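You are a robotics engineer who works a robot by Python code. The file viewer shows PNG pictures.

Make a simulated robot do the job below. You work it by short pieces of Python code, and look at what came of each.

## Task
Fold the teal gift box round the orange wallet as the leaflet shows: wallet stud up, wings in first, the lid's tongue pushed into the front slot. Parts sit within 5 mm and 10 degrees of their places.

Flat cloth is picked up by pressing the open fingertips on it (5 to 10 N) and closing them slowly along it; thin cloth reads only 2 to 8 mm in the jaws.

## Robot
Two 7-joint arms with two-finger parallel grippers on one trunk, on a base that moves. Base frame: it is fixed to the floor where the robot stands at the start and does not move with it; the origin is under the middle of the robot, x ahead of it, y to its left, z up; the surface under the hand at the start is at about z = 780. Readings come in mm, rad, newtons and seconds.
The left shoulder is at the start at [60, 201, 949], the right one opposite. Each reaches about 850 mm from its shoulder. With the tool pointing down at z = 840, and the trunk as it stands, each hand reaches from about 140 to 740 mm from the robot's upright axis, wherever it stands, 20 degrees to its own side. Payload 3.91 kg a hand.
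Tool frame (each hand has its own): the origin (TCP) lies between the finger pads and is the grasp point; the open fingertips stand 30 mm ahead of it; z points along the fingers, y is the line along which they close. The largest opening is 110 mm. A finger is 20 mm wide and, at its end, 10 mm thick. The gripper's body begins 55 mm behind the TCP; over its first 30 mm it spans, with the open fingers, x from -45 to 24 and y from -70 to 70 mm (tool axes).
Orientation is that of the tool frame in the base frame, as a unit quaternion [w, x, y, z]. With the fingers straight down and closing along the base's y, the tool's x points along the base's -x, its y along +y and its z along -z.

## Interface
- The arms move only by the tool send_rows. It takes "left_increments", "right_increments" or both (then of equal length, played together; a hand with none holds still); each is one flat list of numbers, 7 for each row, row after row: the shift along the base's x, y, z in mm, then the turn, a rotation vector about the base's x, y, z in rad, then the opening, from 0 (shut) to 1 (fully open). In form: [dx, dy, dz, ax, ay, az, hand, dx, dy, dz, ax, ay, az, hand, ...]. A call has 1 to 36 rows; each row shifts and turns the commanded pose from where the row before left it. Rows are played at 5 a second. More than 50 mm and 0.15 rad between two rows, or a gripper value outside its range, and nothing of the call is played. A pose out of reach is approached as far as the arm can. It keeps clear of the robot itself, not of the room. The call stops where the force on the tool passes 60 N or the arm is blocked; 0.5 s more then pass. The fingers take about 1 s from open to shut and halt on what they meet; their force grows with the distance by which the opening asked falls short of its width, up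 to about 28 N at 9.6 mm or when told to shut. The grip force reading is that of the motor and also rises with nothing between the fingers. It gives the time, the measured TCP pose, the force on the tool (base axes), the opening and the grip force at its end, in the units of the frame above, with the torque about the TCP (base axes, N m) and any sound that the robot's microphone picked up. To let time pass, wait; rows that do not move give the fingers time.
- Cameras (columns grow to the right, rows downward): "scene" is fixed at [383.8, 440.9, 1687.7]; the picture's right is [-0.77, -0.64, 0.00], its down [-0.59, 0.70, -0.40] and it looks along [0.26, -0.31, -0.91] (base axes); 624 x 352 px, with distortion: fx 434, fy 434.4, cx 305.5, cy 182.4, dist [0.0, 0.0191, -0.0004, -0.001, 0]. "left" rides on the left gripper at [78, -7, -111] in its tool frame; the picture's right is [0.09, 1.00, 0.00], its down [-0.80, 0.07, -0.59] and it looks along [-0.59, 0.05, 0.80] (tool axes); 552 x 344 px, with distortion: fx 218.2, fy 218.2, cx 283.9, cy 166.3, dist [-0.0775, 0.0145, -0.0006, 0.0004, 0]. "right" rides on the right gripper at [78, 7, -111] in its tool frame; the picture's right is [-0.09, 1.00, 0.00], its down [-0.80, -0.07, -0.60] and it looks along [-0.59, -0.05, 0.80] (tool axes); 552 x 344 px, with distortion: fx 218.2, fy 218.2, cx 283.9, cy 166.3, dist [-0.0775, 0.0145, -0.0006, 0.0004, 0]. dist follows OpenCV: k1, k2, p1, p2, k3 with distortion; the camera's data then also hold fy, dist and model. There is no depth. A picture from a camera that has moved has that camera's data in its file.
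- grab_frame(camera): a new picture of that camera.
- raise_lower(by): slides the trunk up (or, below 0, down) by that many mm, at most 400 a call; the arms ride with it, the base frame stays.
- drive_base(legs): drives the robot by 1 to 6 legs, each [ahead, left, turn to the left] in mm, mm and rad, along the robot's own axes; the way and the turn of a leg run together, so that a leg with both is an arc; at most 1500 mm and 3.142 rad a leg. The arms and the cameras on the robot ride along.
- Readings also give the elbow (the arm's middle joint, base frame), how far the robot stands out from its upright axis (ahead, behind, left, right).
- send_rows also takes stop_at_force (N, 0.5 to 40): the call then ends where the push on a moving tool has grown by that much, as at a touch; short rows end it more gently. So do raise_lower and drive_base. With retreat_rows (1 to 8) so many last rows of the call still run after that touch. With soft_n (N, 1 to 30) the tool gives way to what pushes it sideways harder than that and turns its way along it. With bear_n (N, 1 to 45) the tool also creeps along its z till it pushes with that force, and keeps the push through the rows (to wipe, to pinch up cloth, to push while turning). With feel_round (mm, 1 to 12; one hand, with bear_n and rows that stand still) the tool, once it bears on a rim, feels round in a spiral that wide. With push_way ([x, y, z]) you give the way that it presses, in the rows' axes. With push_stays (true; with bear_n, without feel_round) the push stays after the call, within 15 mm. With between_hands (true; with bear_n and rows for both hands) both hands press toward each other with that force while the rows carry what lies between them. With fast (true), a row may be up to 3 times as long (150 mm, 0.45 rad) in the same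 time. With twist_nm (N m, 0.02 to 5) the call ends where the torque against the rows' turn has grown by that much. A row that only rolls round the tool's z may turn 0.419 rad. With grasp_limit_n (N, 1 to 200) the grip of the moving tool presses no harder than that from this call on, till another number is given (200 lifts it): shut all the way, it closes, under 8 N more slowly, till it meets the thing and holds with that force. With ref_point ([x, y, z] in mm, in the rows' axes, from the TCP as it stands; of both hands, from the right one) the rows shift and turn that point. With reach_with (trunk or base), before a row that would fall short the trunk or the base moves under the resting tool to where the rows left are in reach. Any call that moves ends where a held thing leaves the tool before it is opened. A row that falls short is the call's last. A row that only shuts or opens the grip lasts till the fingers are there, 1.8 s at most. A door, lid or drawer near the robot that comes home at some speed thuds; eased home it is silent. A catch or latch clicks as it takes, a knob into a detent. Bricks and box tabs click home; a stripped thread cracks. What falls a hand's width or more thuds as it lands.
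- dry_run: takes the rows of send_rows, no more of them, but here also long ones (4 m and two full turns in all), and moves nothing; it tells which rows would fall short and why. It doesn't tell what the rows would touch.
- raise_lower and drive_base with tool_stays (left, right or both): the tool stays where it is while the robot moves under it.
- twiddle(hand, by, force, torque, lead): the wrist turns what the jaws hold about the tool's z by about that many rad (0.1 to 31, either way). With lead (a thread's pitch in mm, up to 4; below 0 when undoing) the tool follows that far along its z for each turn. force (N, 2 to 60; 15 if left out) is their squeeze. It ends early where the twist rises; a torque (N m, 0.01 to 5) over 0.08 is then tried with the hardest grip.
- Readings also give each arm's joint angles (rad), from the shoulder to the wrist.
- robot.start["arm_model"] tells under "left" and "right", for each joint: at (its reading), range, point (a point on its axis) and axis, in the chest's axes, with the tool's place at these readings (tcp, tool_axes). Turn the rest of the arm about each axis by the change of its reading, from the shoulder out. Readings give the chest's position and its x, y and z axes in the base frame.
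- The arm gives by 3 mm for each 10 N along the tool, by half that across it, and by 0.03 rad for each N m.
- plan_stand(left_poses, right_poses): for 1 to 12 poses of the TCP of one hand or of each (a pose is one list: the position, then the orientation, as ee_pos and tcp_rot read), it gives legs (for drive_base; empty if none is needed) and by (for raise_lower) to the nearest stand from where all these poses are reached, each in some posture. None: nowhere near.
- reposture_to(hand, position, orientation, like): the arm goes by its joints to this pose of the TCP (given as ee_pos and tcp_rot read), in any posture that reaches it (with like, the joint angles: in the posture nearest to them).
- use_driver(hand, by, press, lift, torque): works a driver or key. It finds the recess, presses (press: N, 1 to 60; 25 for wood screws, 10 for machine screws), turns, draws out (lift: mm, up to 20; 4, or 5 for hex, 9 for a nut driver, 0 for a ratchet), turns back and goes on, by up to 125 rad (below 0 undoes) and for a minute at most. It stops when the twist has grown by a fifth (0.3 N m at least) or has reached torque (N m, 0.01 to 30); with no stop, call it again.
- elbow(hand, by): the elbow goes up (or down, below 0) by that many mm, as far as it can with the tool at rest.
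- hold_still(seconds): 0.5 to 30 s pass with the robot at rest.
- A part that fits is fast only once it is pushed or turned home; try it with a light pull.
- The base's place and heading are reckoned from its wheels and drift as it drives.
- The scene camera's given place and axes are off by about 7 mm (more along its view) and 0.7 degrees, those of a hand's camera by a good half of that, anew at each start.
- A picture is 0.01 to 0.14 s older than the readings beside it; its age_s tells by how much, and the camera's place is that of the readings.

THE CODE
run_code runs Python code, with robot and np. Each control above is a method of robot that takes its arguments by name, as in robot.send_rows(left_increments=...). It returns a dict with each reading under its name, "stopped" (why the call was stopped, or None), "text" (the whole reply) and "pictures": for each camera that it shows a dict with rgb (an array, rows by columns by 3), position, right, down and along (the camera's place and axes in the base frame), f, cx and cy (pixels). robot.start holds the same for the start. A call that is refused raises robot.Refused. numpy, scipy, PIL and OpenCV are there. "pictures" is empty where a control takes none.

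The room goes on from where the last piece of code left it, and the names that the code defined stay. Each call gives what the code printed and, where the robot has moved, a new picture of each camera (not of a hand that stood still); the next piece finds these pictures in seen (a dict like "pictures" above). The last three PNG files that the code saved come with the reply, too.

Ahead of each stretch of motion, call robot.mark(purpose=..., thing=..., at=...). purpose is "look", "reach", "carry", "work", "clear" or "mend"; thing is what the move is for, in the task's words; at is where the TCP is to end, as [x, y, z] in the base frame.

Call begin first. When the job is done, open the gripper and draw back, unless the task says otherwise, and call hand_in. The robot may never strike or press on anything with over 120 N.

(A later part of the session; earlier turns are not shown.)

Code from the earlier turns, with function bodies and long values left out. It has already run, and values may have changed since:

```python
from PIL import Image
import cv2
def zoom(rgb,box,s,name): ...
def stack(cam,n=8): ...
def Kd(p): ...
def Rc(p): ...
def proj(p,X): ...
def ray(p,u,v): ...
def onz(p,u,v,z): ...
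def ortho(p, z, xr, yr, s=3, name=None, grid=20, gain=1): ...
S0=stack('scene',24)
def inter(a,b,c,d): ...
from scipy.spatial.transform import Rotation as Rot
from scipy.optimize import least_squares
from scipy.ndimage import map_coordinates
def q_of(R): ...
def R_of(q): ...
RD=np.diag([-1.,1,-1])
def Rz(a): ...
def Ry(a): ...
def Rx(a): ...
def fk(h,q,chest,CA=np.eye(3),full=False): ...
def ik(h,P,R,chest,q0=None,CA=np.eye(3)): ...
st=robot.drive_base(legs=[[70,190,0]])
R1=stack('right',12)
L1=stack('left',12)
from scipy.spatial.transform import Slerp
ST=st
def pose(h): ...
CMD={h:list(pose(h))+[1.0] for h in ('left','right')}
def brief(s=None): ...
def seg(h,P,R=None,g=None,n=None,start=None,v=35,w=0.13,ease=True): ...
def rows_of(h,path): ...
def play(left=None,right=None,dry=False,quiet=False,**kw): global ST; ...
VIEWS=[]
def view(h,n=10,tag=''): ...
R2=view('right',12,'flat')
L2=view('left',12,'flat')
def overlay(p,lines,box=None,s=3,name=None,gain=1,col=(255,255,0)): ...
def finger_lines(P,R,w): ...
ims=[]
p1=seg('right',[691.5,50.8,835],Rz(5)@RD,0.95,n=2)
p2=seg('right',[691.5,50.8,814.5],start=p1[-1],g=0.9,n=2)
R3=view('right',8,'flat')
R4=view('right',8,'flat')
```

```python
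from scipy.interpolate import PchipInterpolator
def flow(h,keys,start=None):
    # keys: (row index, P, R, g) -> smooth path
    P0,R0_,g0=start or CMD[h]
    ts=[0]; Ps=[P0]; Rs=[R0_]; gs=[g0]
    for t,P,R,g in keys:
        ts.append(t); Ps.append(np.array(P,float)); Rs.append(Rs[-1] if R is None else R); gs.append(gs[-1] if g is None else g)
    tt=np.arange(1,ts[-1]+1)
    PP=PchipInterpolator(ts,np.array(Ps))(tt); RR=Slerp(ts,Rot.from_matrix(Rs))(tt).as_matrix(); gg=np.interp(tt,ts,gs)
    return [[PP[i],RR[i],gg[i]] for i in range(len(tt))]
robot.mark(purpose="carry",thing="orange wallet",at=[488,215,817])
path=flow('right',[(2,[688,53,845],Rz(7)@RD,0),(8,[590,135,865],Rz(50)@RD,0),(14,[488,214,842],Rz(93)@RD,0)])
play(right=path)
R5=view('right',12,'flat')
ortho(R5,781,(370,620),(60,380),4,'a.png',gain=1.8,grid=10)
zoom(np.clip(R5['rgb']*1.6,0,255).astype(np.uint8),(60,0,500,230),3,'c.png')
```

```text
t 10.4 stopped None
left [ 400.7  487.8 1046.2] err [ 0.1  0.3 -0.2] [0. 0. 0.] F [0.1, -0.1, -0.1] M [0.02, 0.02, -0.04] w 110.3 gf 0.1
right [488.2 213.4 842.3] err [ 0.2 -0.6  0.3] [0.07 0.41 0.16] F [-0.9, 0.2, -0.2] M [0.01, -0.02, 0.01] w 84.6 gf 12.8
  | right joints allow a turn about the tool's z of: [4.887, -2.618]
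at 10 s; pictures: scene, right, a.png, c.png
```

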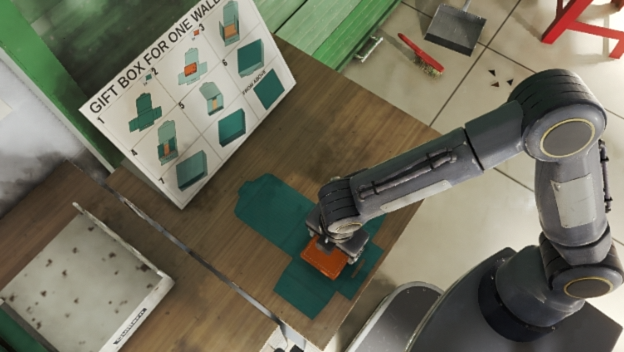

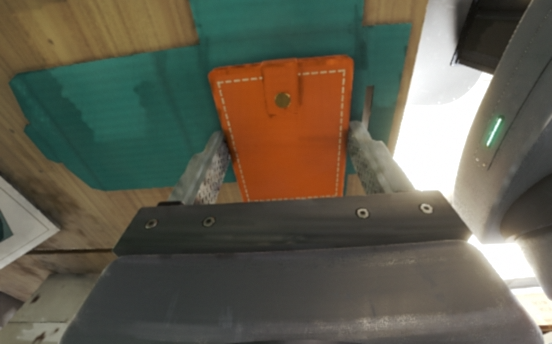

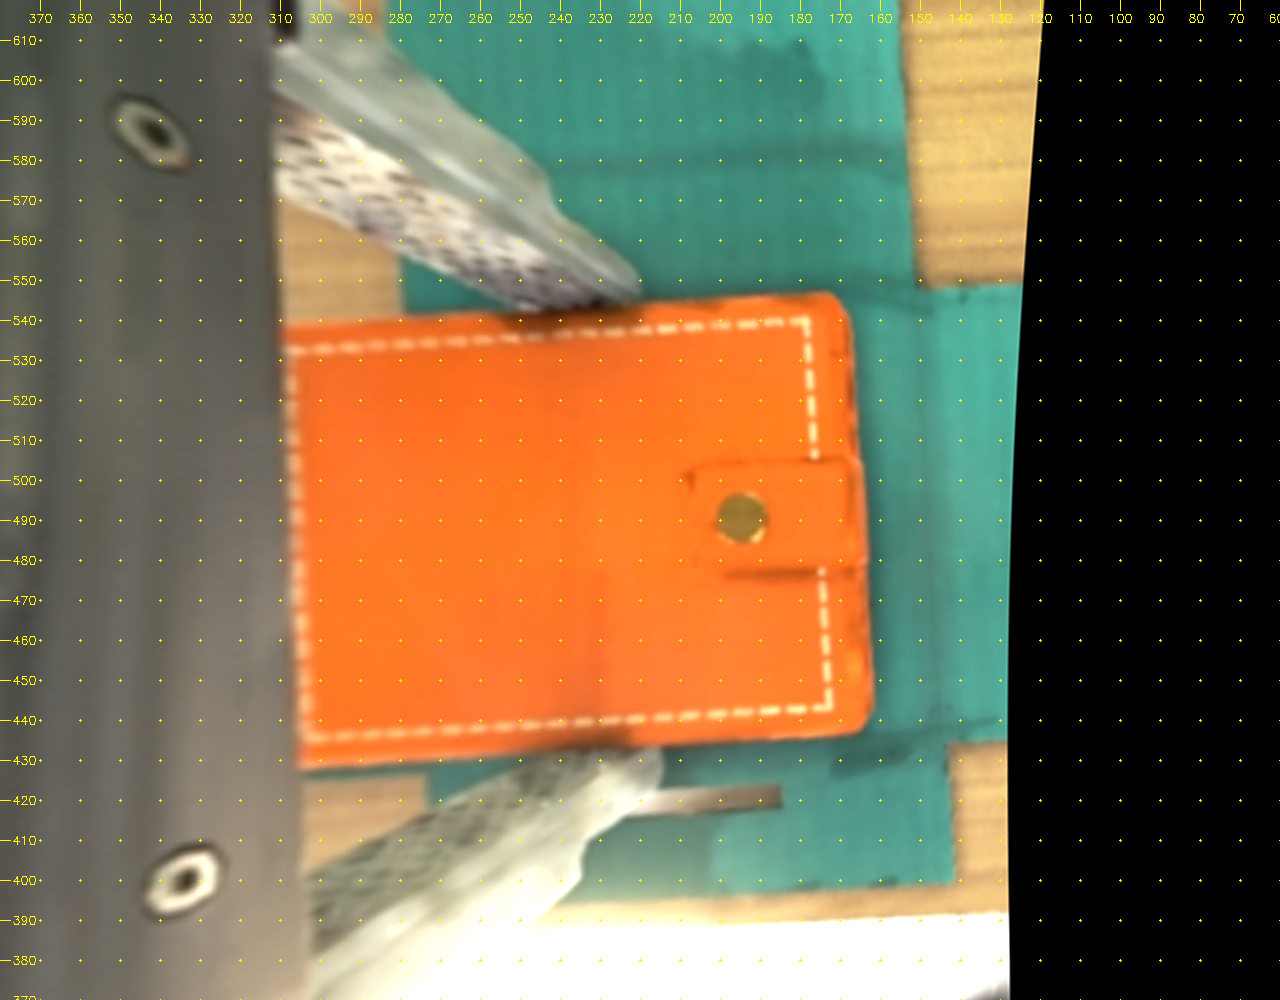

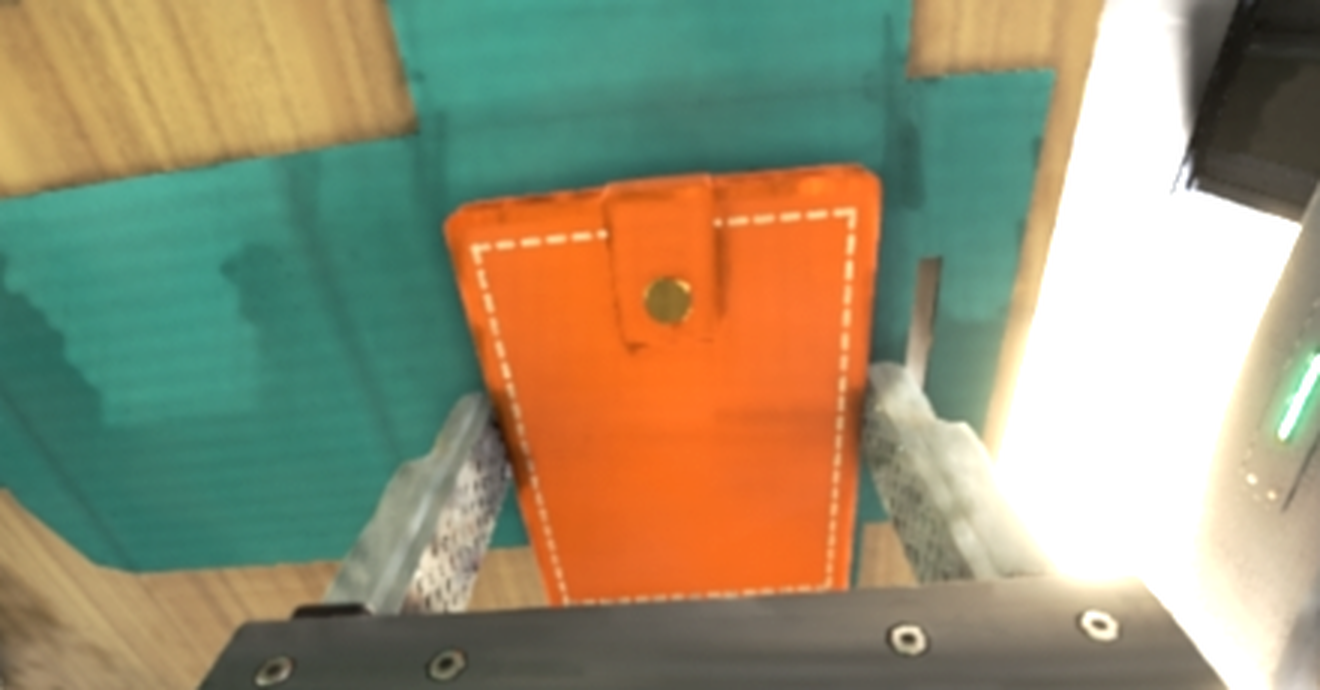

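```python
names=['a','bf','bl','uf','vw','vt','at','ul','u1','v1','u2','v2','v3','u3','v4','s0','s1','sv']
D0=dict(a=56.3,bf=65,bl=64,uf=-91,vw=97,vt=142,at=50,ul=212,u1=227,v1=59,u2=238,v2=30,v3=22.5,u3=251,v4=16,s0=-65,s1=-71,sv=23.5)
def edges(D):
    half=[(D['uf'],0),(D['uf'],D['bf']),(-D['a'],D['bf']),(-D['a'],D['vw']),(-D['at'],D['vt']),(D['at'],D['vt']),(D['a'],D['vw']),(D['a'],D['bl']),(D['ul'],D['bl']),(D['u1'],D['v1']),(D['u2'],D['v2']),(D['u2'],D['v3']),(D['u3'],D['v4']),(D['u3'],0)]
    poly=half+[(u,-v) for u,v in half[-2::-1]]
    E=[(poly[i],poly[i+1]) for i in range(len(poly)-1)]
    sl=[(D['s1'],D['sv']),(D['s1'],-D['sv']),(D['s0'],-D['sv']),(D['s0'],D['sv']),(D['s1'],D['sv'])]
    E+=[(sl[i],sl[i+1]) for i in range(4)]
    return np.array(E,float)   # outward normal = (-dv, du)
CAL={'left':np.zeros(6),'right':np.zeros(6),'scene':np.zeros(6)}
def corr(p,c=None):
    c=CAL[p['cam']] if c is None else c
    R=Rc(p); q=dict(p); q['position']=p['position']+R.T@c[:3]
    q['right'],q['down'],q['along']=Rot.from_rotvec(c[3:]).as_matrix()@R
    return q
def B2W(uv,z,B):
    c,s=np.cos(np.radians(B[2])),np.sin(np.radians(B[2])); uv=np.asarray(uv,float)
    return np.stack([B[0]+c*uv[...,0]-s*uv[...,1],B[1]+s*uv[...,0]+c*uv[...,1],np.zeros(uv.shape[:-1])+z],-1)
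def measure(p,D,B,zt,rng=5):
    q=corr(p); E=edges(D); out=[]; I=p['rgb'].astype(float); Hh,Ww=I.shape[:2]
    for k,(A,Bb) in enumerate(E):
        L=np.linalg.norm(Bb-A); d=(Bb-A)/L; n=np.array([-d[1],d[0]])
        for s in (np.arange(max(1,int(L/5)))+.5)/max(1,int(L/5)):
            if min(s,1-s)*L<2.9: continue
            m=A+(Bb-A)*s; uv=proj(q,B2W(np.array([m,m+d,m+n]),zt,B))
            Y=Rc(q)@(B2W(m,zt,B)-q['position'])
            if Y[2]<10 or not(7<uv[0,0]<Ww-7 and 7<uv[0,1]<Hh-7): continue
            t=uv[1]-uv[0]; t/=np.linalg.norm(t); nn=np.array([-t[1],t[0]]); nn*=np.sign(nn@(uv[2]-uv[0]))
            ss=np.arange(-rng-2,rng+2.01,.25); pts=uv[0]+ss[:,None]*nn
            c=np.array([map_coordinates(I[...,j],[pts[:,1],pts[:,0]],order=1) for j in range(3)])
            g=np.convolve(np.gradient(c[0]),np.hanning(9),'same'); g[:8]=0; g[-8:]=0; i=g.argmax()
            if i<=8 or i>=len(ss)-9: continue
            ci=c[:,i-8]; co=c[:,i+8]
            if not(ci[1]>1.25*ci[0] and co[0]>1.05*co[1] and co[0]>1.25*co[2]): continue
            w=np.clip(g[i-5:i+6],0,None); s0=(w@ss[i-5:i+6])/w.sum()
            out.append([k,s,*(uv[0]+s0*nn),*nn])
    return np.array(out)
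S0['cam']='scene'
FV=[S0,R1,R2,R3,R5,L2]
# finger pad corners seen (pixel) 
def px(x,y,half): 
    return [(140+(x+.5)/6-.5) if half==0 else (340+(x-540+.5)/6-.5), 110+(y+.5)/6-.5]
FING={'right':(R2,[px(415,132,0),px(458,262,0),px(688,62,1),px(674,195,1)]),'left':(L2,[px(398,68,0),px(414,200,0),px(619,135,1),px(583,262,1)])}
FP=np.array([[10,-55.1,30],[-10,-55.1,30],[10,55.1,30],[-10,55.1,30]])
B=np.array([487.,213.5,3.2]); D=dict(D0); ZT=780.; TH=1.2
CAL['scene'][:3]=Rc(S0)@np.array([-11,-3,0])
def bundle(FV,rng,ztp=(780,3)):
    global B,D,ZT
    M=[measure(p,D,B,ZT,rng) for p in FV]
    def unpack(x): return x[:3],x[3],dict(zip(names,x[4:22])),{'left':x[22:28],'right':x[28:34],'scene':x[34:40]},x[40:].reshape(-1,6)
    def f(x,split=False):
        B_,zt,D_,C,PV=unpack(x); E=edges(D_); r=[]
        for p,m,pv in zip(FV,M,PV):
            q=corr(p,C[p['cam']]+pv); k=m[:,0].astype(int); d=E[k,1]-E[k,0]; uv=E[k,0]+d*m[:,1:2]
            X=B2W(uv,zt,B_); n=B2W(uv+np.stack([-d[:,1],d[:,0]],1),zt,B_)-X
            X[:,2]+=TH*(((q['position']-X)*n).sum(1)<0)
            r.append(((proj(q,X)-m[:,2:4])*m[:,4:6]).sum(1)/0.6)
        if split: return r
        r=[np.sign(a)*np.sqrt(2*np.log1p(a*a/2)) for a in r]
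        for h,(p,uv) in FING.items(): r.append(((proj(corr(p,C[h]),FP@p['R'].T+p['tcp'])-uv)/[0.6,1.2]).ravel())
        for h in C: r.append(C[h]/(np.array([7,7,10,.012,.012,.012])*(1 if h=='scene' else .55)))
        r.append((PV/[.4,.4,.4,.0015,.0015,.0015]).ravel()); r.append([(zt-ztp[0])/ztp[1]]); r.append((x[4:22]-[D0[n] for n in names])/4)
        return np.concatenate(r)
    x0=np.r_[B,ZT,[D[n] for n in names],CAL['left'],CAL['right'],CAL['scene'],np.zeros(6*len(FV))]
    s=least_squares(f,x0,x_scale='jac'); B,ZT,D,C,PV=unpack(s.x); CAL.update(C)
    print([(len(a),round(float(np.median(abs(a))*.6),2)) for a in f(s.x,True)],B,ZT,np.sqrt(np.diag(np.linalg.inv(s.jac.T@s.jac)))[:4])
for rng in (6,4,3): bundle(FV,rng)
print({k:round(float(v),1) for k,v in D.items()}); print({h:np.r_[c[:3],np.degrees(c[3:])] for h,c in CAL.items()})
ol=[B2W(e,ZT+1,B) for e in edges(D)]
overlay(corr(R5),ol,(0,0,460,230),3,'a.png',1.4)
overlay(corr(L2),ol,(30,30,260,220),5,'b.png',2)
ortho(corr(R5),826.7,(420,560),(140,290),6,'c.png',gain=1.2,grid=10)
```

```text
[(178, 0.08), (129, 0.1), (43, 0.08), (31, 0.12), (87, 0.13), (118, 0.13)] [487.61 212.22   3.96] 779.5000797776229 [0.42 0.37 0.12 0.74]
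[(176, 0.08), (126, 0.11), (43, 0.08), (31, 0.1), (84, 0.17), (140, 0.17)] [487.63 212.21   3.96] 779.5324706431271 [0.41 0.36 0.12 0.73]
[(200, 0.09), (131, 0.12), (47, 0.09), (35, 0.13), (89, 0.17), (140, 0.14)] [487.69 212.17   3.97] 779.5489697136861 [0.4  0.36 0.12 0.73]
{'a': 55.9, 'bf': 64.8, 'bl': 63.8, 'uf': -90.7, 'vw': 96.6, 'vt': 141.7, 'at': 50.2, 'ul': 211.1, 'u1': 224.3, 'v1': 57.0, 'u2': 234.5, 'v2': 28.5, 'v3': 23.4, 'u3': 248.0, 'v4': 16.9, 's0': -63.2, 's1': -69.8, 'sv': 23.6}
{'left': array([ 2.52, -0.51, -6.34,  0.34, -0.07,  0.06]), 'right': array([-0.9 , -0.81,  1.65,  0.09, -0.24,  0.46]), 'scene': array([-0.05, -0.15,  5.67,  0.24, -0.66,  0.39])}
at 10 s; pictures: a.png, b.png, c.png
```

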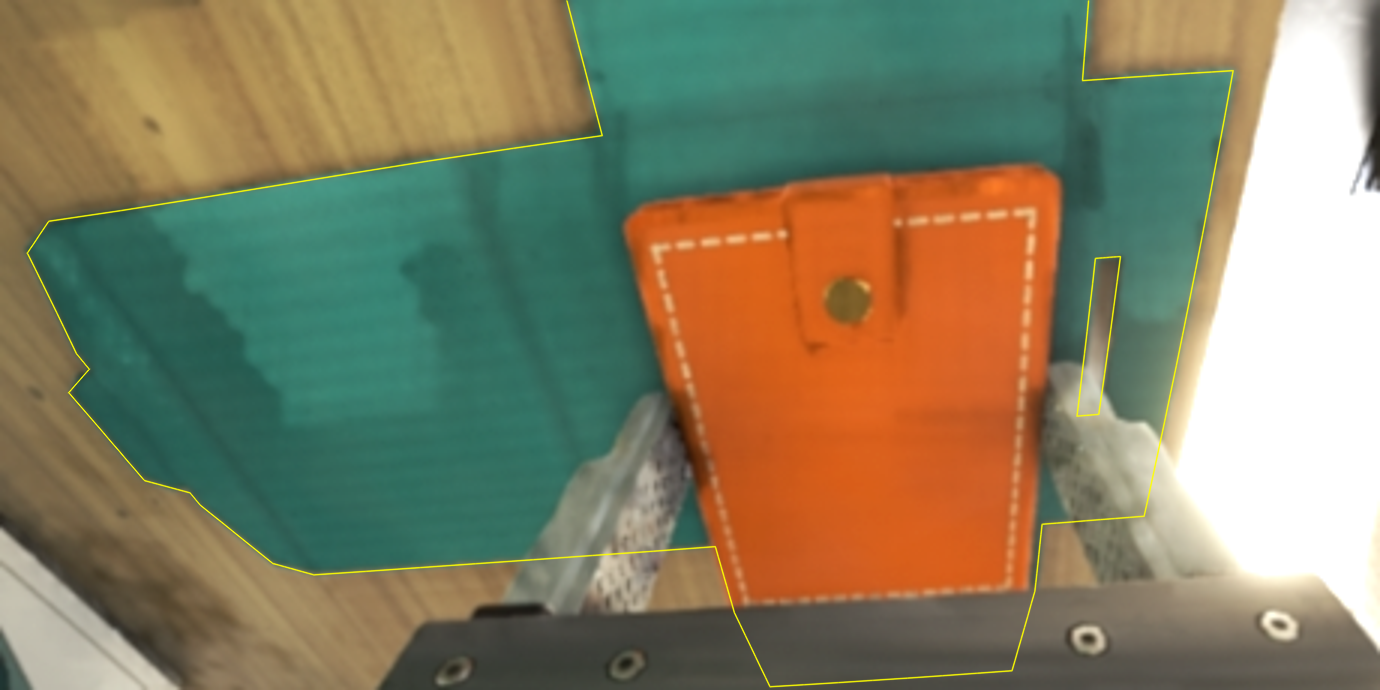

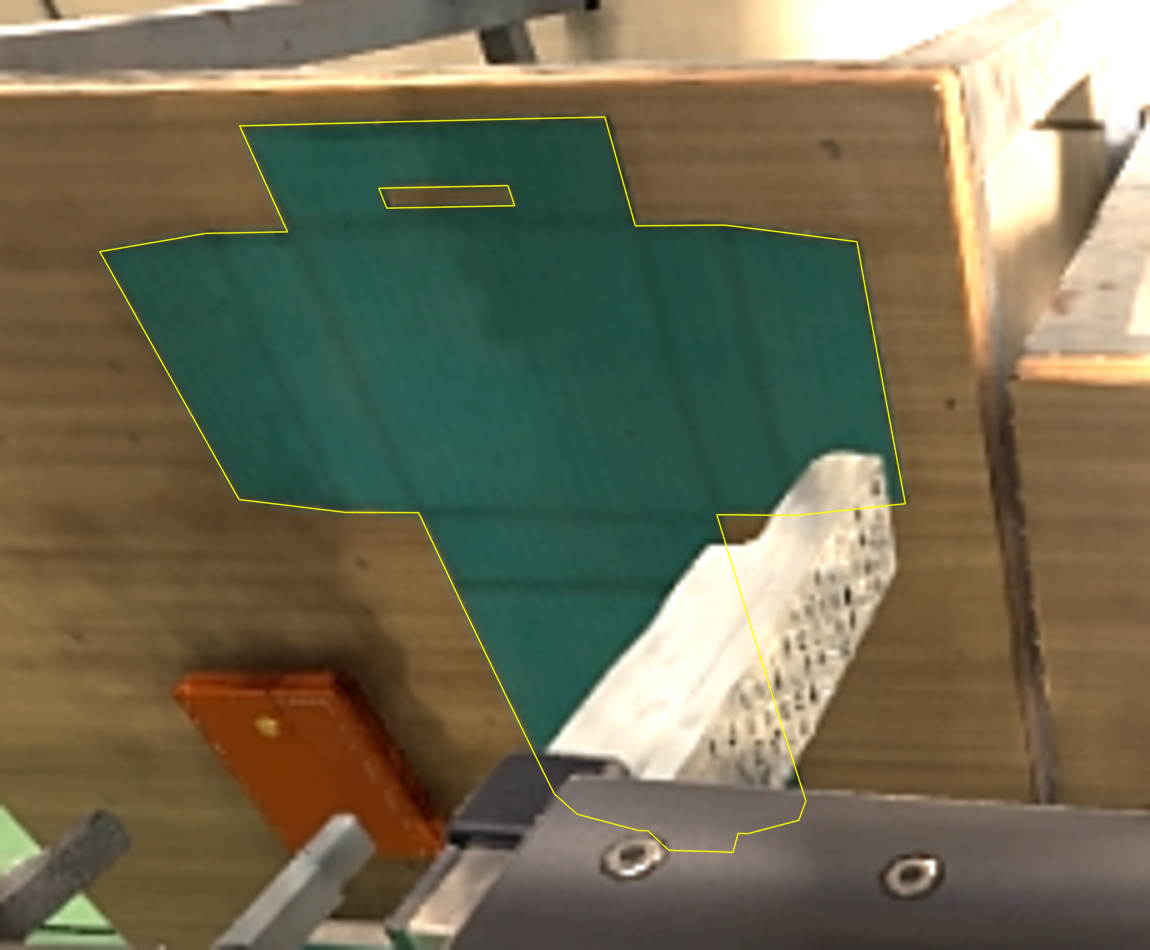

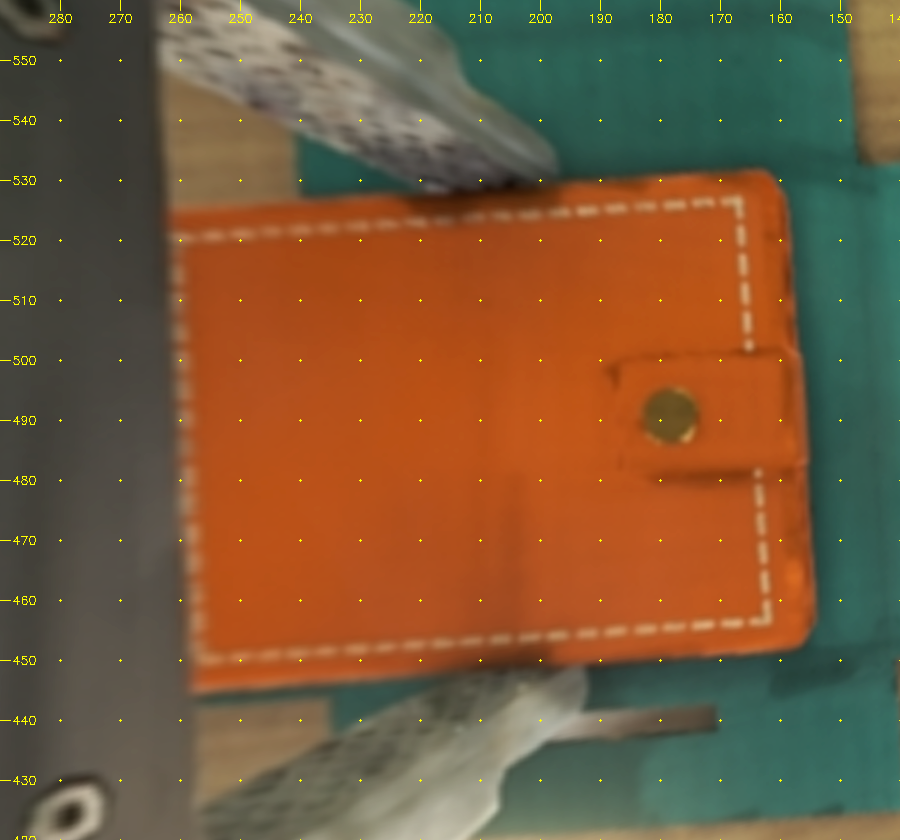

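```python
def tri(obs):
    A=np.zeros((3,3)); b=np.zeros(3); L=[]
    for p,u,v in obs:
        r=ray(p,u,v); M=np.eye(3)-np.outer(r,r); A+=M; b+=M@p['position']; L.append((M,p['position']))
    X=np.linalg.solve(A,b); return X,np.array([np.linalg.norm(M@(X-c)) for M,c in L])
obs=[]
for p in (S0,R1,R2,R3,L2):
    q=corr(p); c=proj(q,[659,47.5,801]); r=int(np.ceil(np.linalg.norm(proj(q,[659,56,801])-c)))+1
    x0,y0=int(round(c[0]))-r,int(round(c[1]))-r; G=p['rgb'][y0:y0+2*r+1,x0:x0+2*r+1,1].astype(float)
    w=np.clip(G-(np.percentile(G,30)*.6+G.max()*.4),0,None)**.5; yy,xx=np.mgrid[:G.shape[0],:G.shape[1]]
    obs.append((q,x0+(w*xx).sum()/w.sum(),y0+(w*yy).sum()/w.sum()))
print(tri(obs))
# crease profiles
import matplotlib; matplotlib.use('Agg')
```

```text
(array([659.65,  47.13, 796.65]), array([0.44, 0.81, 1.08, 1.54, 1.43]))
Traceback (most recent call last):
  File "code13", line 15, in <module>
    import matplotlib; matplotlib.use('Agg')
    ^^^^^^^^^^^^^^^^^
ModuleNotFoundError: No module named 'matplotlib'
at 10 s; pictures: none, as the robot has not moved
```

```python
def prof(p,axis,c,span,hw=7):
    q=corr(p); t=np.arange(c-hw,c+hw+.01,.25); s=np.linspace(*span,40)
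    T,S=np.meshgrid(t,s); uv=np.stack([T,S] if axis==0 else [S,T],-1)
    px_=proj(q,B2W(uv,ZT+TH,B)); g=map_coordinates(p['rgb'][...,1].astype(float),[px_[...,1],px_[...,0]],order=1).mean(0)
    g=g-np.linspace(g[:4].mean(),g[-4:].mean(),len(g)); w=np.clip(-g+0.3*g.min(),0,None)
    return round((w@t)/max(w.sum(),1e-6),1),round(g.min(),1)
for nm,p in (('S',S0),('R1',R1),('L2',L2)):
    print(nm,[prof(p,0,c,(-55,-26)) for c in (-57,57,92,211)],prof(p,0,235,(-15,15)),[prof(p,1,c,(-45,20)) for c in (-97,-65,65,97)])
print(prof(R5,0,92,(-45,0)),prof(R5,0,57,(-45,-10),4),prof(R5,0,211,(-40,40)),prof(R5,1,-65,(-40,40)))
```

```text
S [(np.float64(-57.6), np.float64(-5.8)), (np.float64(57.6), np.float64(-5.7)), (np.float64(92.0), np.float64(-5.7)), (np.float64(209.9), np.float64(-5.0))] (np.float64(234.6), np.float64(-2.6)) [(np.float64(-96.1), np.float64(-4.3)), (np.float64(-64.4), np.float64(-4.5)), (np.float64(64.1), np.float64(-5.9)), (np.float64(95.6), np.float64(-6.8))]
R1 [(np.float64(-57.4), np.float64(-7.1)), (np.float64(58.0), np.float64(-6.4)), (np.float64(91.9), np.float64(-7.9)), (np.float64(209.7), np.float64(-4.2))] (np.float64(234.3), np.float64(-1.8)) [(np.float64(-95.8), np.float64(-5.3)), (np.float64(-63.3), np.float64(-5.1)), (np.float64(65.3), np.float64(-5.3)), (np.float64(96.4), np.float64(-5.5))]
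L2 [(np.float64(-57.6), np.float64(-4.6)), (np.float64(55.9), np.float64(-6.1)), (np.float64(90.3), np.float64(-5.9)), (np.float64(211.0), np.float64(-0.4))] (np.float64(228.4), np.float64(-0.2)) [(np.float64(-95.7), np.float64(-2.8)), (np.float64(-63.4), np.float64(-3.1)), (np.float64(64.9), np.float64(-3.5)), (np.float64(95.8), np.float64(-3.2))]
(np.float64(91.7), np.float64(-8.4)) (np.float64(57.8), np.float64(-10.3)) (np.float64(209.2), np.float64(-6.7)) (np.float64(-64.6), np.float64(-8.5))
at 10 s; pictures: none, as the robot has not moved
```

```python
rows=[]
for z in (796,800):
    rows.append(np.hstack([ortho(corr(p),z,(625,760),(-5,105),3.2,gain=g,grid=10) for p,g in ((S0,1.5),(R1,1.5),(R2,1.5),(R3,1.5),(L2,2.2))]))
Image.fromarray(np.vstack(rows)).save('a.png')
```

```text
at 10 s; pictures: a.png
```

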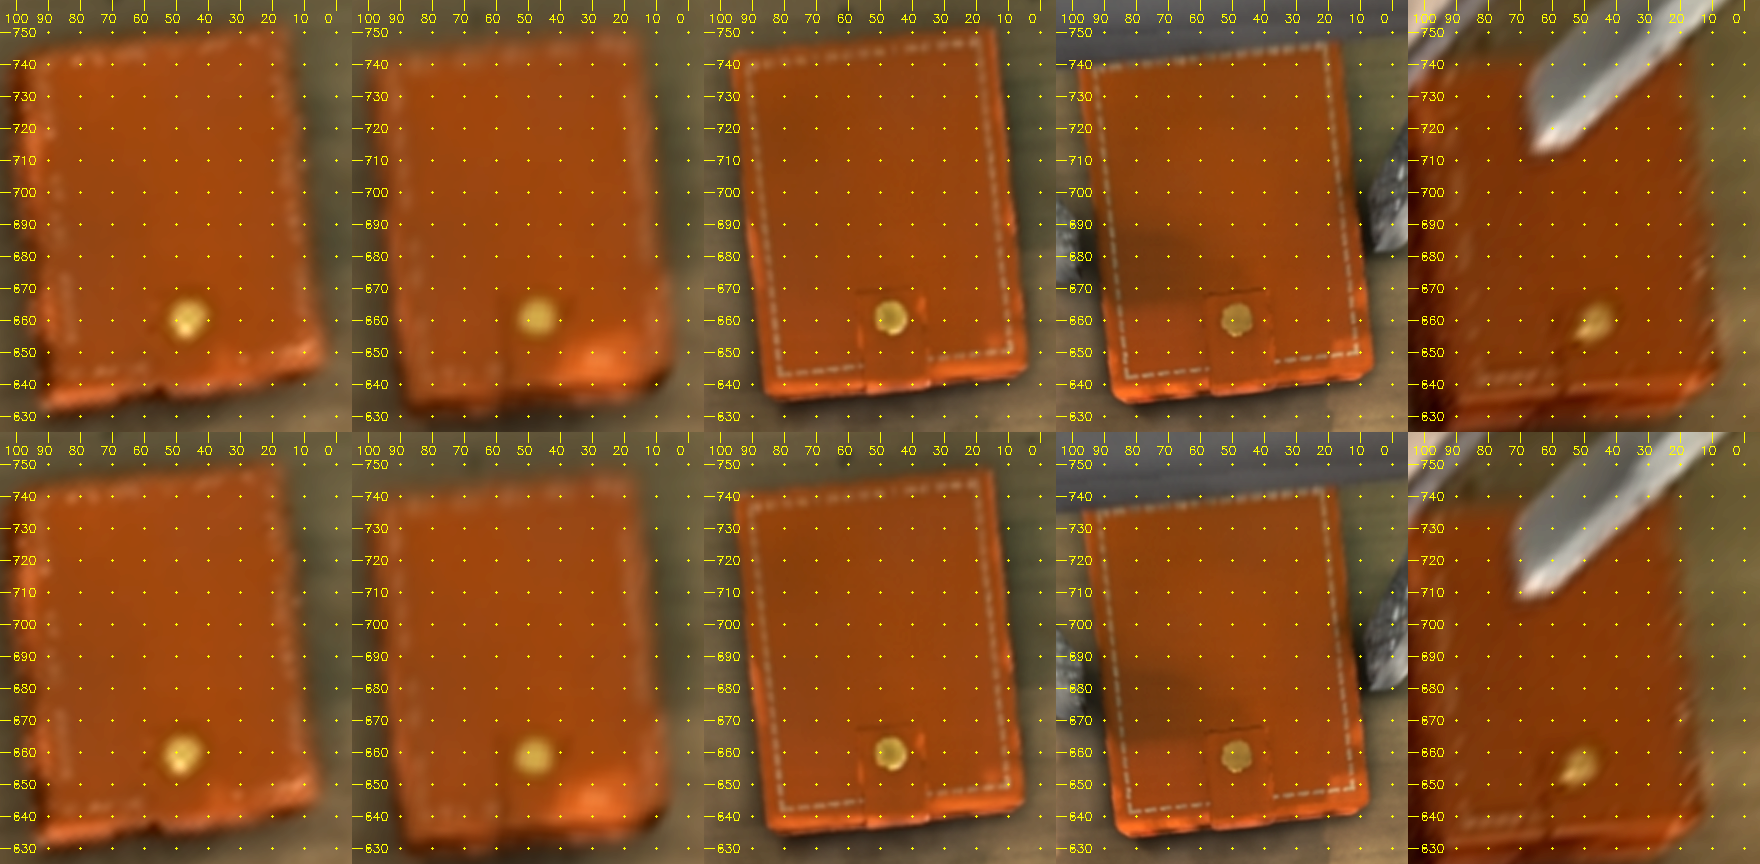

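```python
YAW=B[2]
play(right=seg('right',[487.8,210,821],Rz(90+YAW-0.2)@RD,n=3),quiet=True)
play(right=seg('right',[487.8,210,815.3],n=3),stop_at_force=2.5)
R6=view('right',8,'flat')
overlay(corr(R6),ol,(0,0,460,230),3,'a.png',1.2)
ortho(corr(R6),796.5,(420,560),(140,290),6,'c.png',gain=1.2,grid=10)
```

```text
t 12.8 stopped stopped in row 3 (right hand): the force on the tool changed by as much as was asked; the commanded pose now lies on the row's line, as far along as the tool got
left [ 400.6  487.8 1046.2] err [ 0.   0.3 -0.2] [0. 0. 0.] F [0.2, -0.3, -0.1] M [0.0, 0.01, -0.04] w 110.3 gf 0.0
right [488.2 209.2 817. ] err [ 0.4 -0.8  1.7] [-0.08 -0.08  0.52] F [-0.1, 0.9, 0.0] M [-0.02, 0.03, -0.03] w 84.6 gf 13.0
  | right joints allow a turn about the tool's z of: [4.887, -2.618]
  | stopped in row 3 (right hand): the force on the tool changed by as much as was asked; the commanded pose now lies on the row's line, as far along as the tool got
at 13 s; pictures: scene, right, a.png, c.png
```

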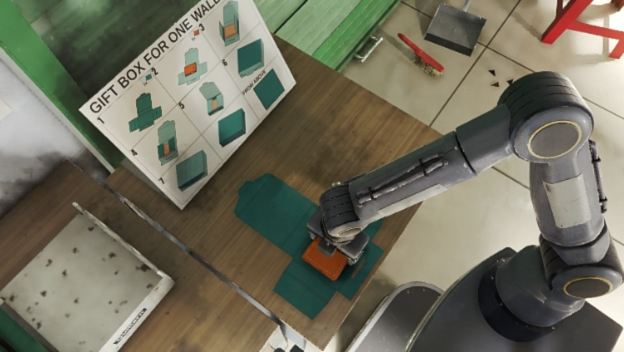

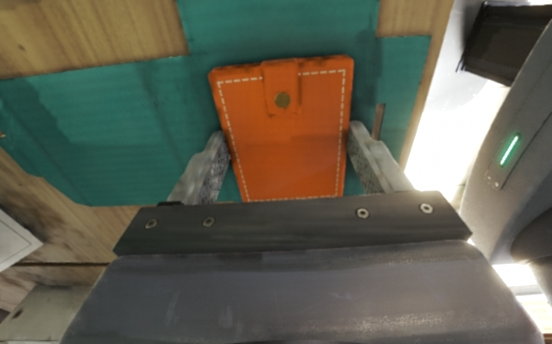

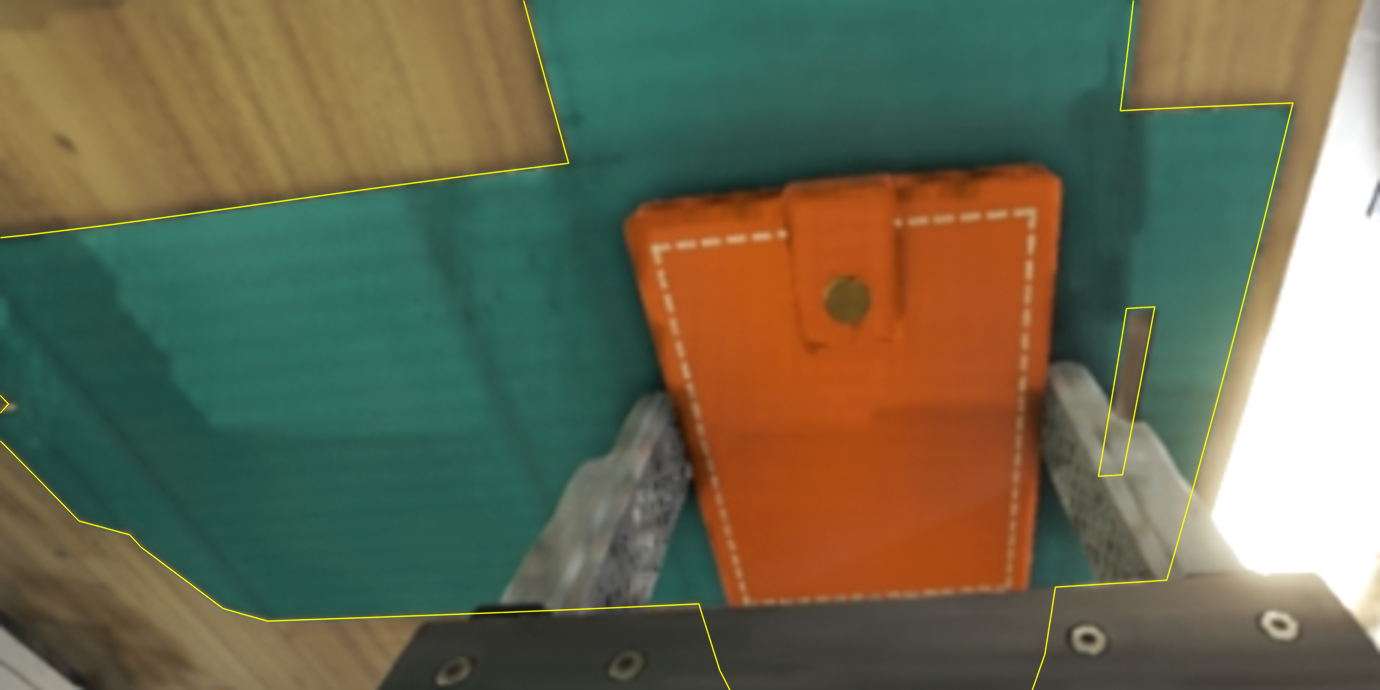

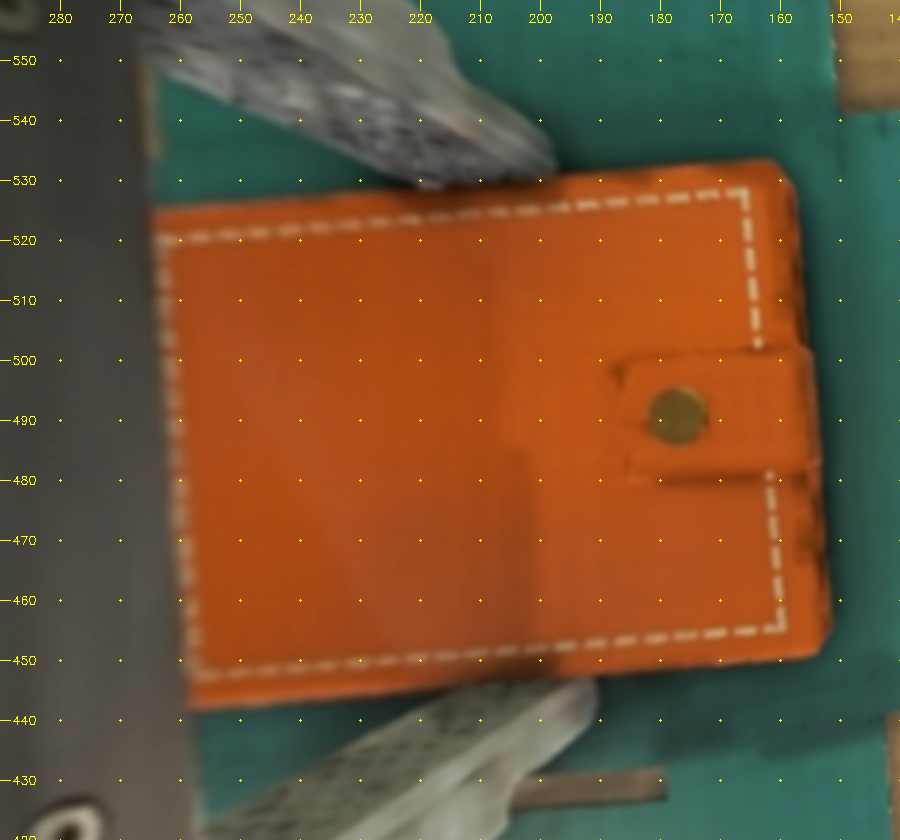

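```python
def W(u,v,z): return B2W(np.array([u,v]),ZT+z,B)
def toB(P):
    d=Rz(-B[2])@(np.array(P,float)-[B[0],B[1],ZT]); return d
RR=Rz(90+YAW)@RD; RL=Rz(-90+YAW)@RD
robot.mark(purpose="clear",thing="orange wallet",at=list(W(0,-5,60)))
play(right=seg('right',CMD['right'][0],g=0.92,n=1),quiet=True)
robot.mark(purpose="reach",thing="wings of the gift box",at=list(W(0,-140,30)))
pr=flow('right',[(3,W(0,-8,60),RR,1),(8,W(0,-90,62),RR,1),(14,W(0,-140,38),RR,1)])
pl=flow('left',[(11,W(-3,146,70),RL,1),(14,W(0,140,38),RL,1)])
play(left=pl,right=pr,dry=True)
play(left=pl,right=pr)
R7=view('right',10,'flat'); L7=view('left',10,'flat')
a=overlay(corr(R7),ol,(40,0,520,230),2.6,None,1.2); b=overlay(corr(L7),ol,(40,0,520,230),2.6,None,1.5)
Image.fromarray(np.vstack([a,b])).save('a.png')
```

```text
every row is in reach
t 18.3 stopped None
left [477.7 351.6 818. ] err [-0.28 -0.23  0.45] [ 0.08 -0.08  0.48] F [-1.1, -0.2, -0.2] M [0.02, -0.02, -0.01] w 110.3 gf 0.1
right [498.2  71.4 817.3] err [ 0.81 -1.1  -0.25] [ 0.15  0.33 -0.25] F [0.2, 0.0, 1.1] M [0.03, 0.02, 0.0] w 107.4 gf 0.0
  | left joints allow a turn about the tool's z of: [2.443, -5.411]
  | right joints allow a turn about the tool's z of: [5.236, -2.443]
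at 18 s; pictures: scene, right, left, a.png
```

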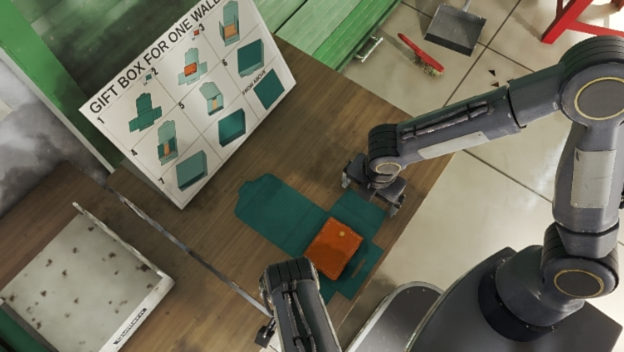

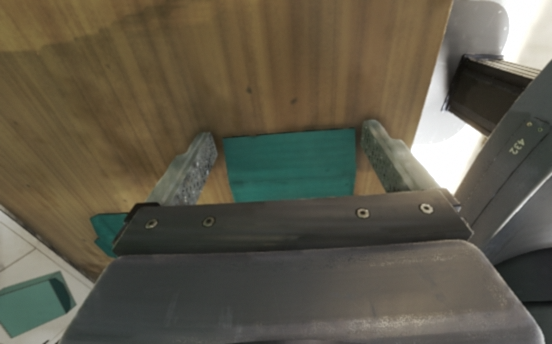

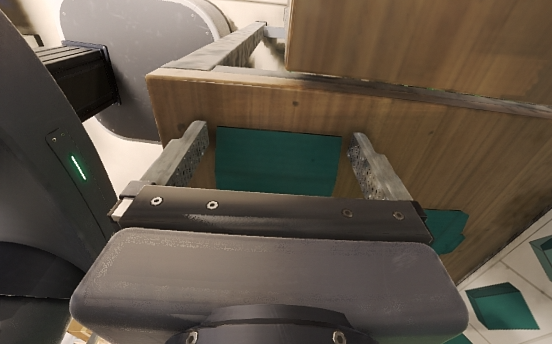

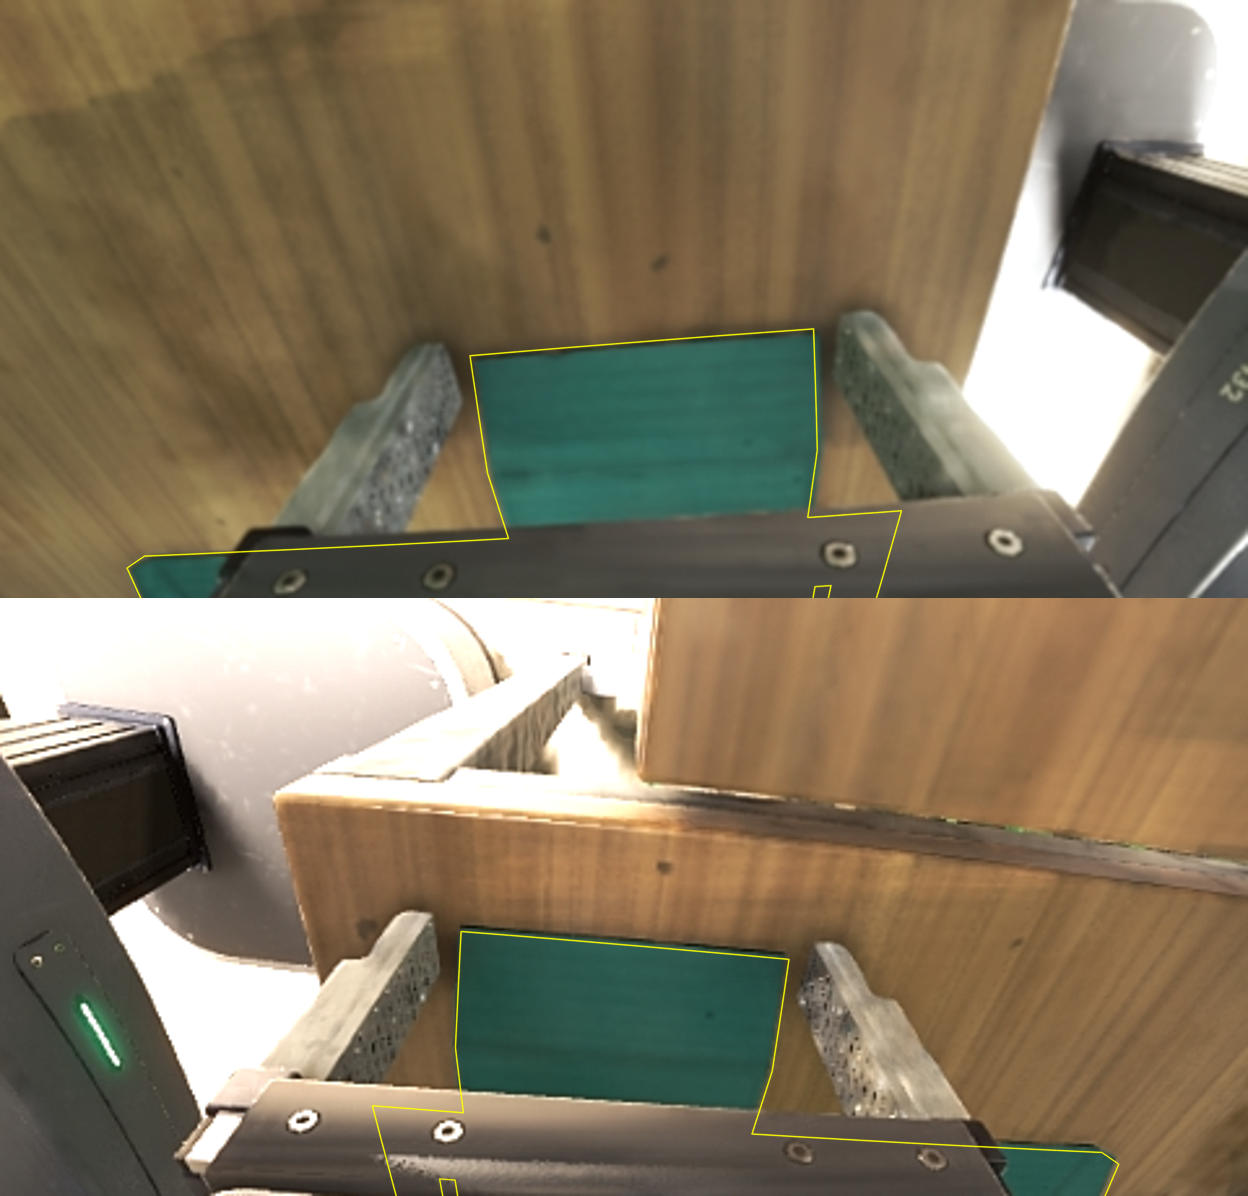

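```python
def sync():
    for h in CMD: CMD[h][0],CMD[h][1]=pose(h)
def box_state():
    for h in ('left','right'):
        P,R=pose(h); print(h,'tcp',toB(P),'tip',toB(P+30*R[:,2]),'F',Rz(-B[2])@np.array(ST[h+'_contact_force']),'M',Rz(-B[2])@np.array(ST[h+'_moment']),'z',Rz(-B[2])@R[:,2]*57.3)
def hold(p,n): return p+[p[-1]]*n
sync()
pl=hold(seg('left',W(0,141,29.6),RL,1,n=4),3); pr=hold(seg('right',W(0,-141.5,29.6),RR,1,n=4),3)
play(left=pl,right=pr,stop_at_force=8); box_state()
```

```text
t 20.1 stopped None
left [478.1 353.8 809.5] err [0.18 0.97 0.35] [ 0.16  0.01 -0.09] F [-0.2, 0.2, 1.7] M [-0.02, 0.07, 0.04] w 110.3 gf 0.1
right [497.8  71.1 810.5] err [0.3  0.09 1.35] [-0.16 -0.17  0.16] F [-0.7, 0.4, 1.6] M [0.01, 0.11, 0.0] w 110.1 gf 0.1
  | left joints allow a turn about the tool's z of: [2.443, -5.411]
  | right joints allow a turn about the tool's z of: [5.236, -2.443]
left tcp [  0.25 141.96  29.95] tip [  0.25 142.04  -0.05] F [-0.19  0.21  1.7 ] M [-0.02  0.07  0.04] z [  0.01   0.16 -57.3 ]
right tcp [   0.31 -141.43   30.95] tip [   0.39 -141.52    0.95] F [-0.67  0.45  1.6 ] M [0.02 0.11 0.  ] z [  0.16  -0.17 -57.3 ]
at 20 s; pictures: scene, right, left
```

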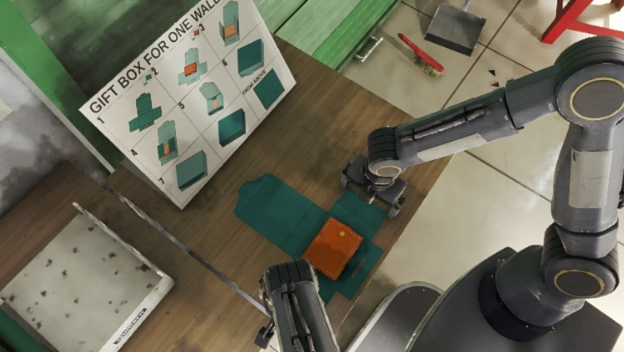

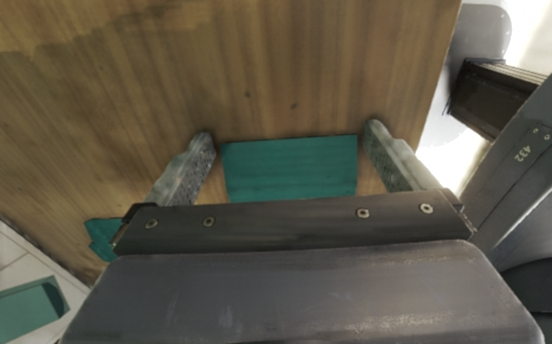

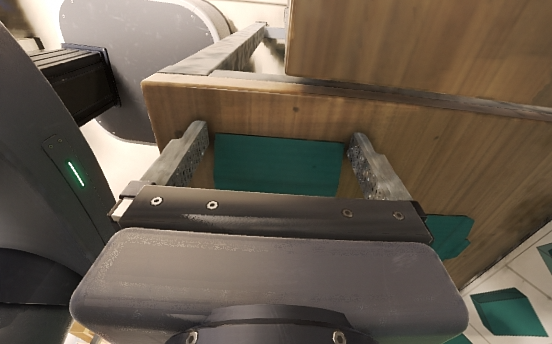

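```python
def RB(ax,a): 
    v=Rz(B[2])@np.eye(3)['uvz'.index(ax)]; return Rot.from_rotvec(v*np.radians(a)).as_matrix()
def nudge(h,d=(0,0,0),R=np.eye(3),g=None,n=1): 
    return seg(h,CMD[h][0]+Rz(B[2])@np.array(d,float),R@CMD[h][1],g,n=n)
play(left=hold(nudge('left',(0,0,-.8),RB('v',.25)),4),right=hold(nudge('right',(0,0,-.8),RB('v',.3)),4)); box_state()
```

```text
t 21.2 stopped None
left [478.  353.8 809.5] err [0.08 0.97 1.15] [ 0.02 -0.25 -0.09] F [1.1, 0.9, 4.8] M [-0.06, 0.11, -0.02] w 109.8 gf 0.1
right [497.8  71.  810.5] err [ 0.3  -0.01  2.15] [ 0.1  -0.22  0.16] F [-0.1, 1.3, 4.5] M [0.07, 0.04, -0.01] w 110.1 gf 0.0
  | left joints allow a turn about the tool's z of: [2.443, -5.411]
  | right joints allow a turn about the tool's z of: [5.236, -2.443]
left tcp [  0.15 141.96  29.95] tip [  0.15 141.96  -0.05] F [1.16 0.82 4.8 ] M [-0.05  0.11 -0.02] z [  0.    0.  -57.3]
right tcp [   0.3  -141.53   30.95] tip [   0.26 -141.48    0.95] F [-0.01  1.3   4.5 ] M [ 0.07  0.04 -0.01] z [ -0.08   0.08 -57.3 ]
at 21 s; pictures: scene
```

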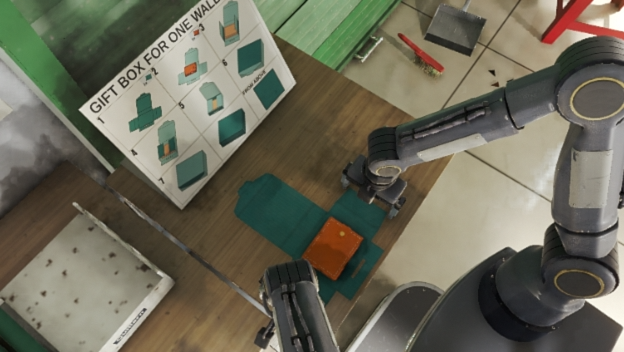

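```python
play(left=hold(nudge('left',g=0.88),3),right=hold(nudge('right',g=0.88),3),grasp_limit_n=6); box_state()
R8=view('right',8); L8=view('left',8)
a=overlay(corr(R8),ol,(150,90,430,220),4.5,None,1.3); b=overlay(corr(L8),ol,(150,90,430,220),4.5,None,1.6)
Image.fromarray(np.vstack([a,b])).save('a.png')
```

```text
t 23.0 stopped None
left [477.8 354.1 809.5] err [-0.12  1.27  1.15] [-0.15 -0.26 -0.57] F [0.5, -0.5, 4.2] M [0.02, 0.01, -0.01] w 102.3 gf 5.9
right [498.1  70.6 810.5] err [ 0.6  -0.41  2.15] [ 0.02 -0.3   0.24] F [0.8, 0.9, 3.8] M [-0.05, -0.03, 0.0] w 102.7 gf 5.3
  | left joints allow a turn about the tool's z of: [2.443, -5.411]
  | right joints allow a turn about the tool's z of: [5.236, -2.443]
left tcp [ -0.03 142.28  29.95] tip [ -0.03 142.19  -0.05] F [ 0.46 -0.53  4.2 ] M [ 0.02  0.01 -0.01] z [ -0.01  -0.16 -57.3 ]
right tcp [   0.57 -141.95   30.95] tip [   0.57 -141.95    0.95] F [0.86 0.84 3.8 ] M [-0.05 -0.03  0.  ] z [  0.    0.  -57.3]
at 23 s; pictures: scene, right, left, a.png
```

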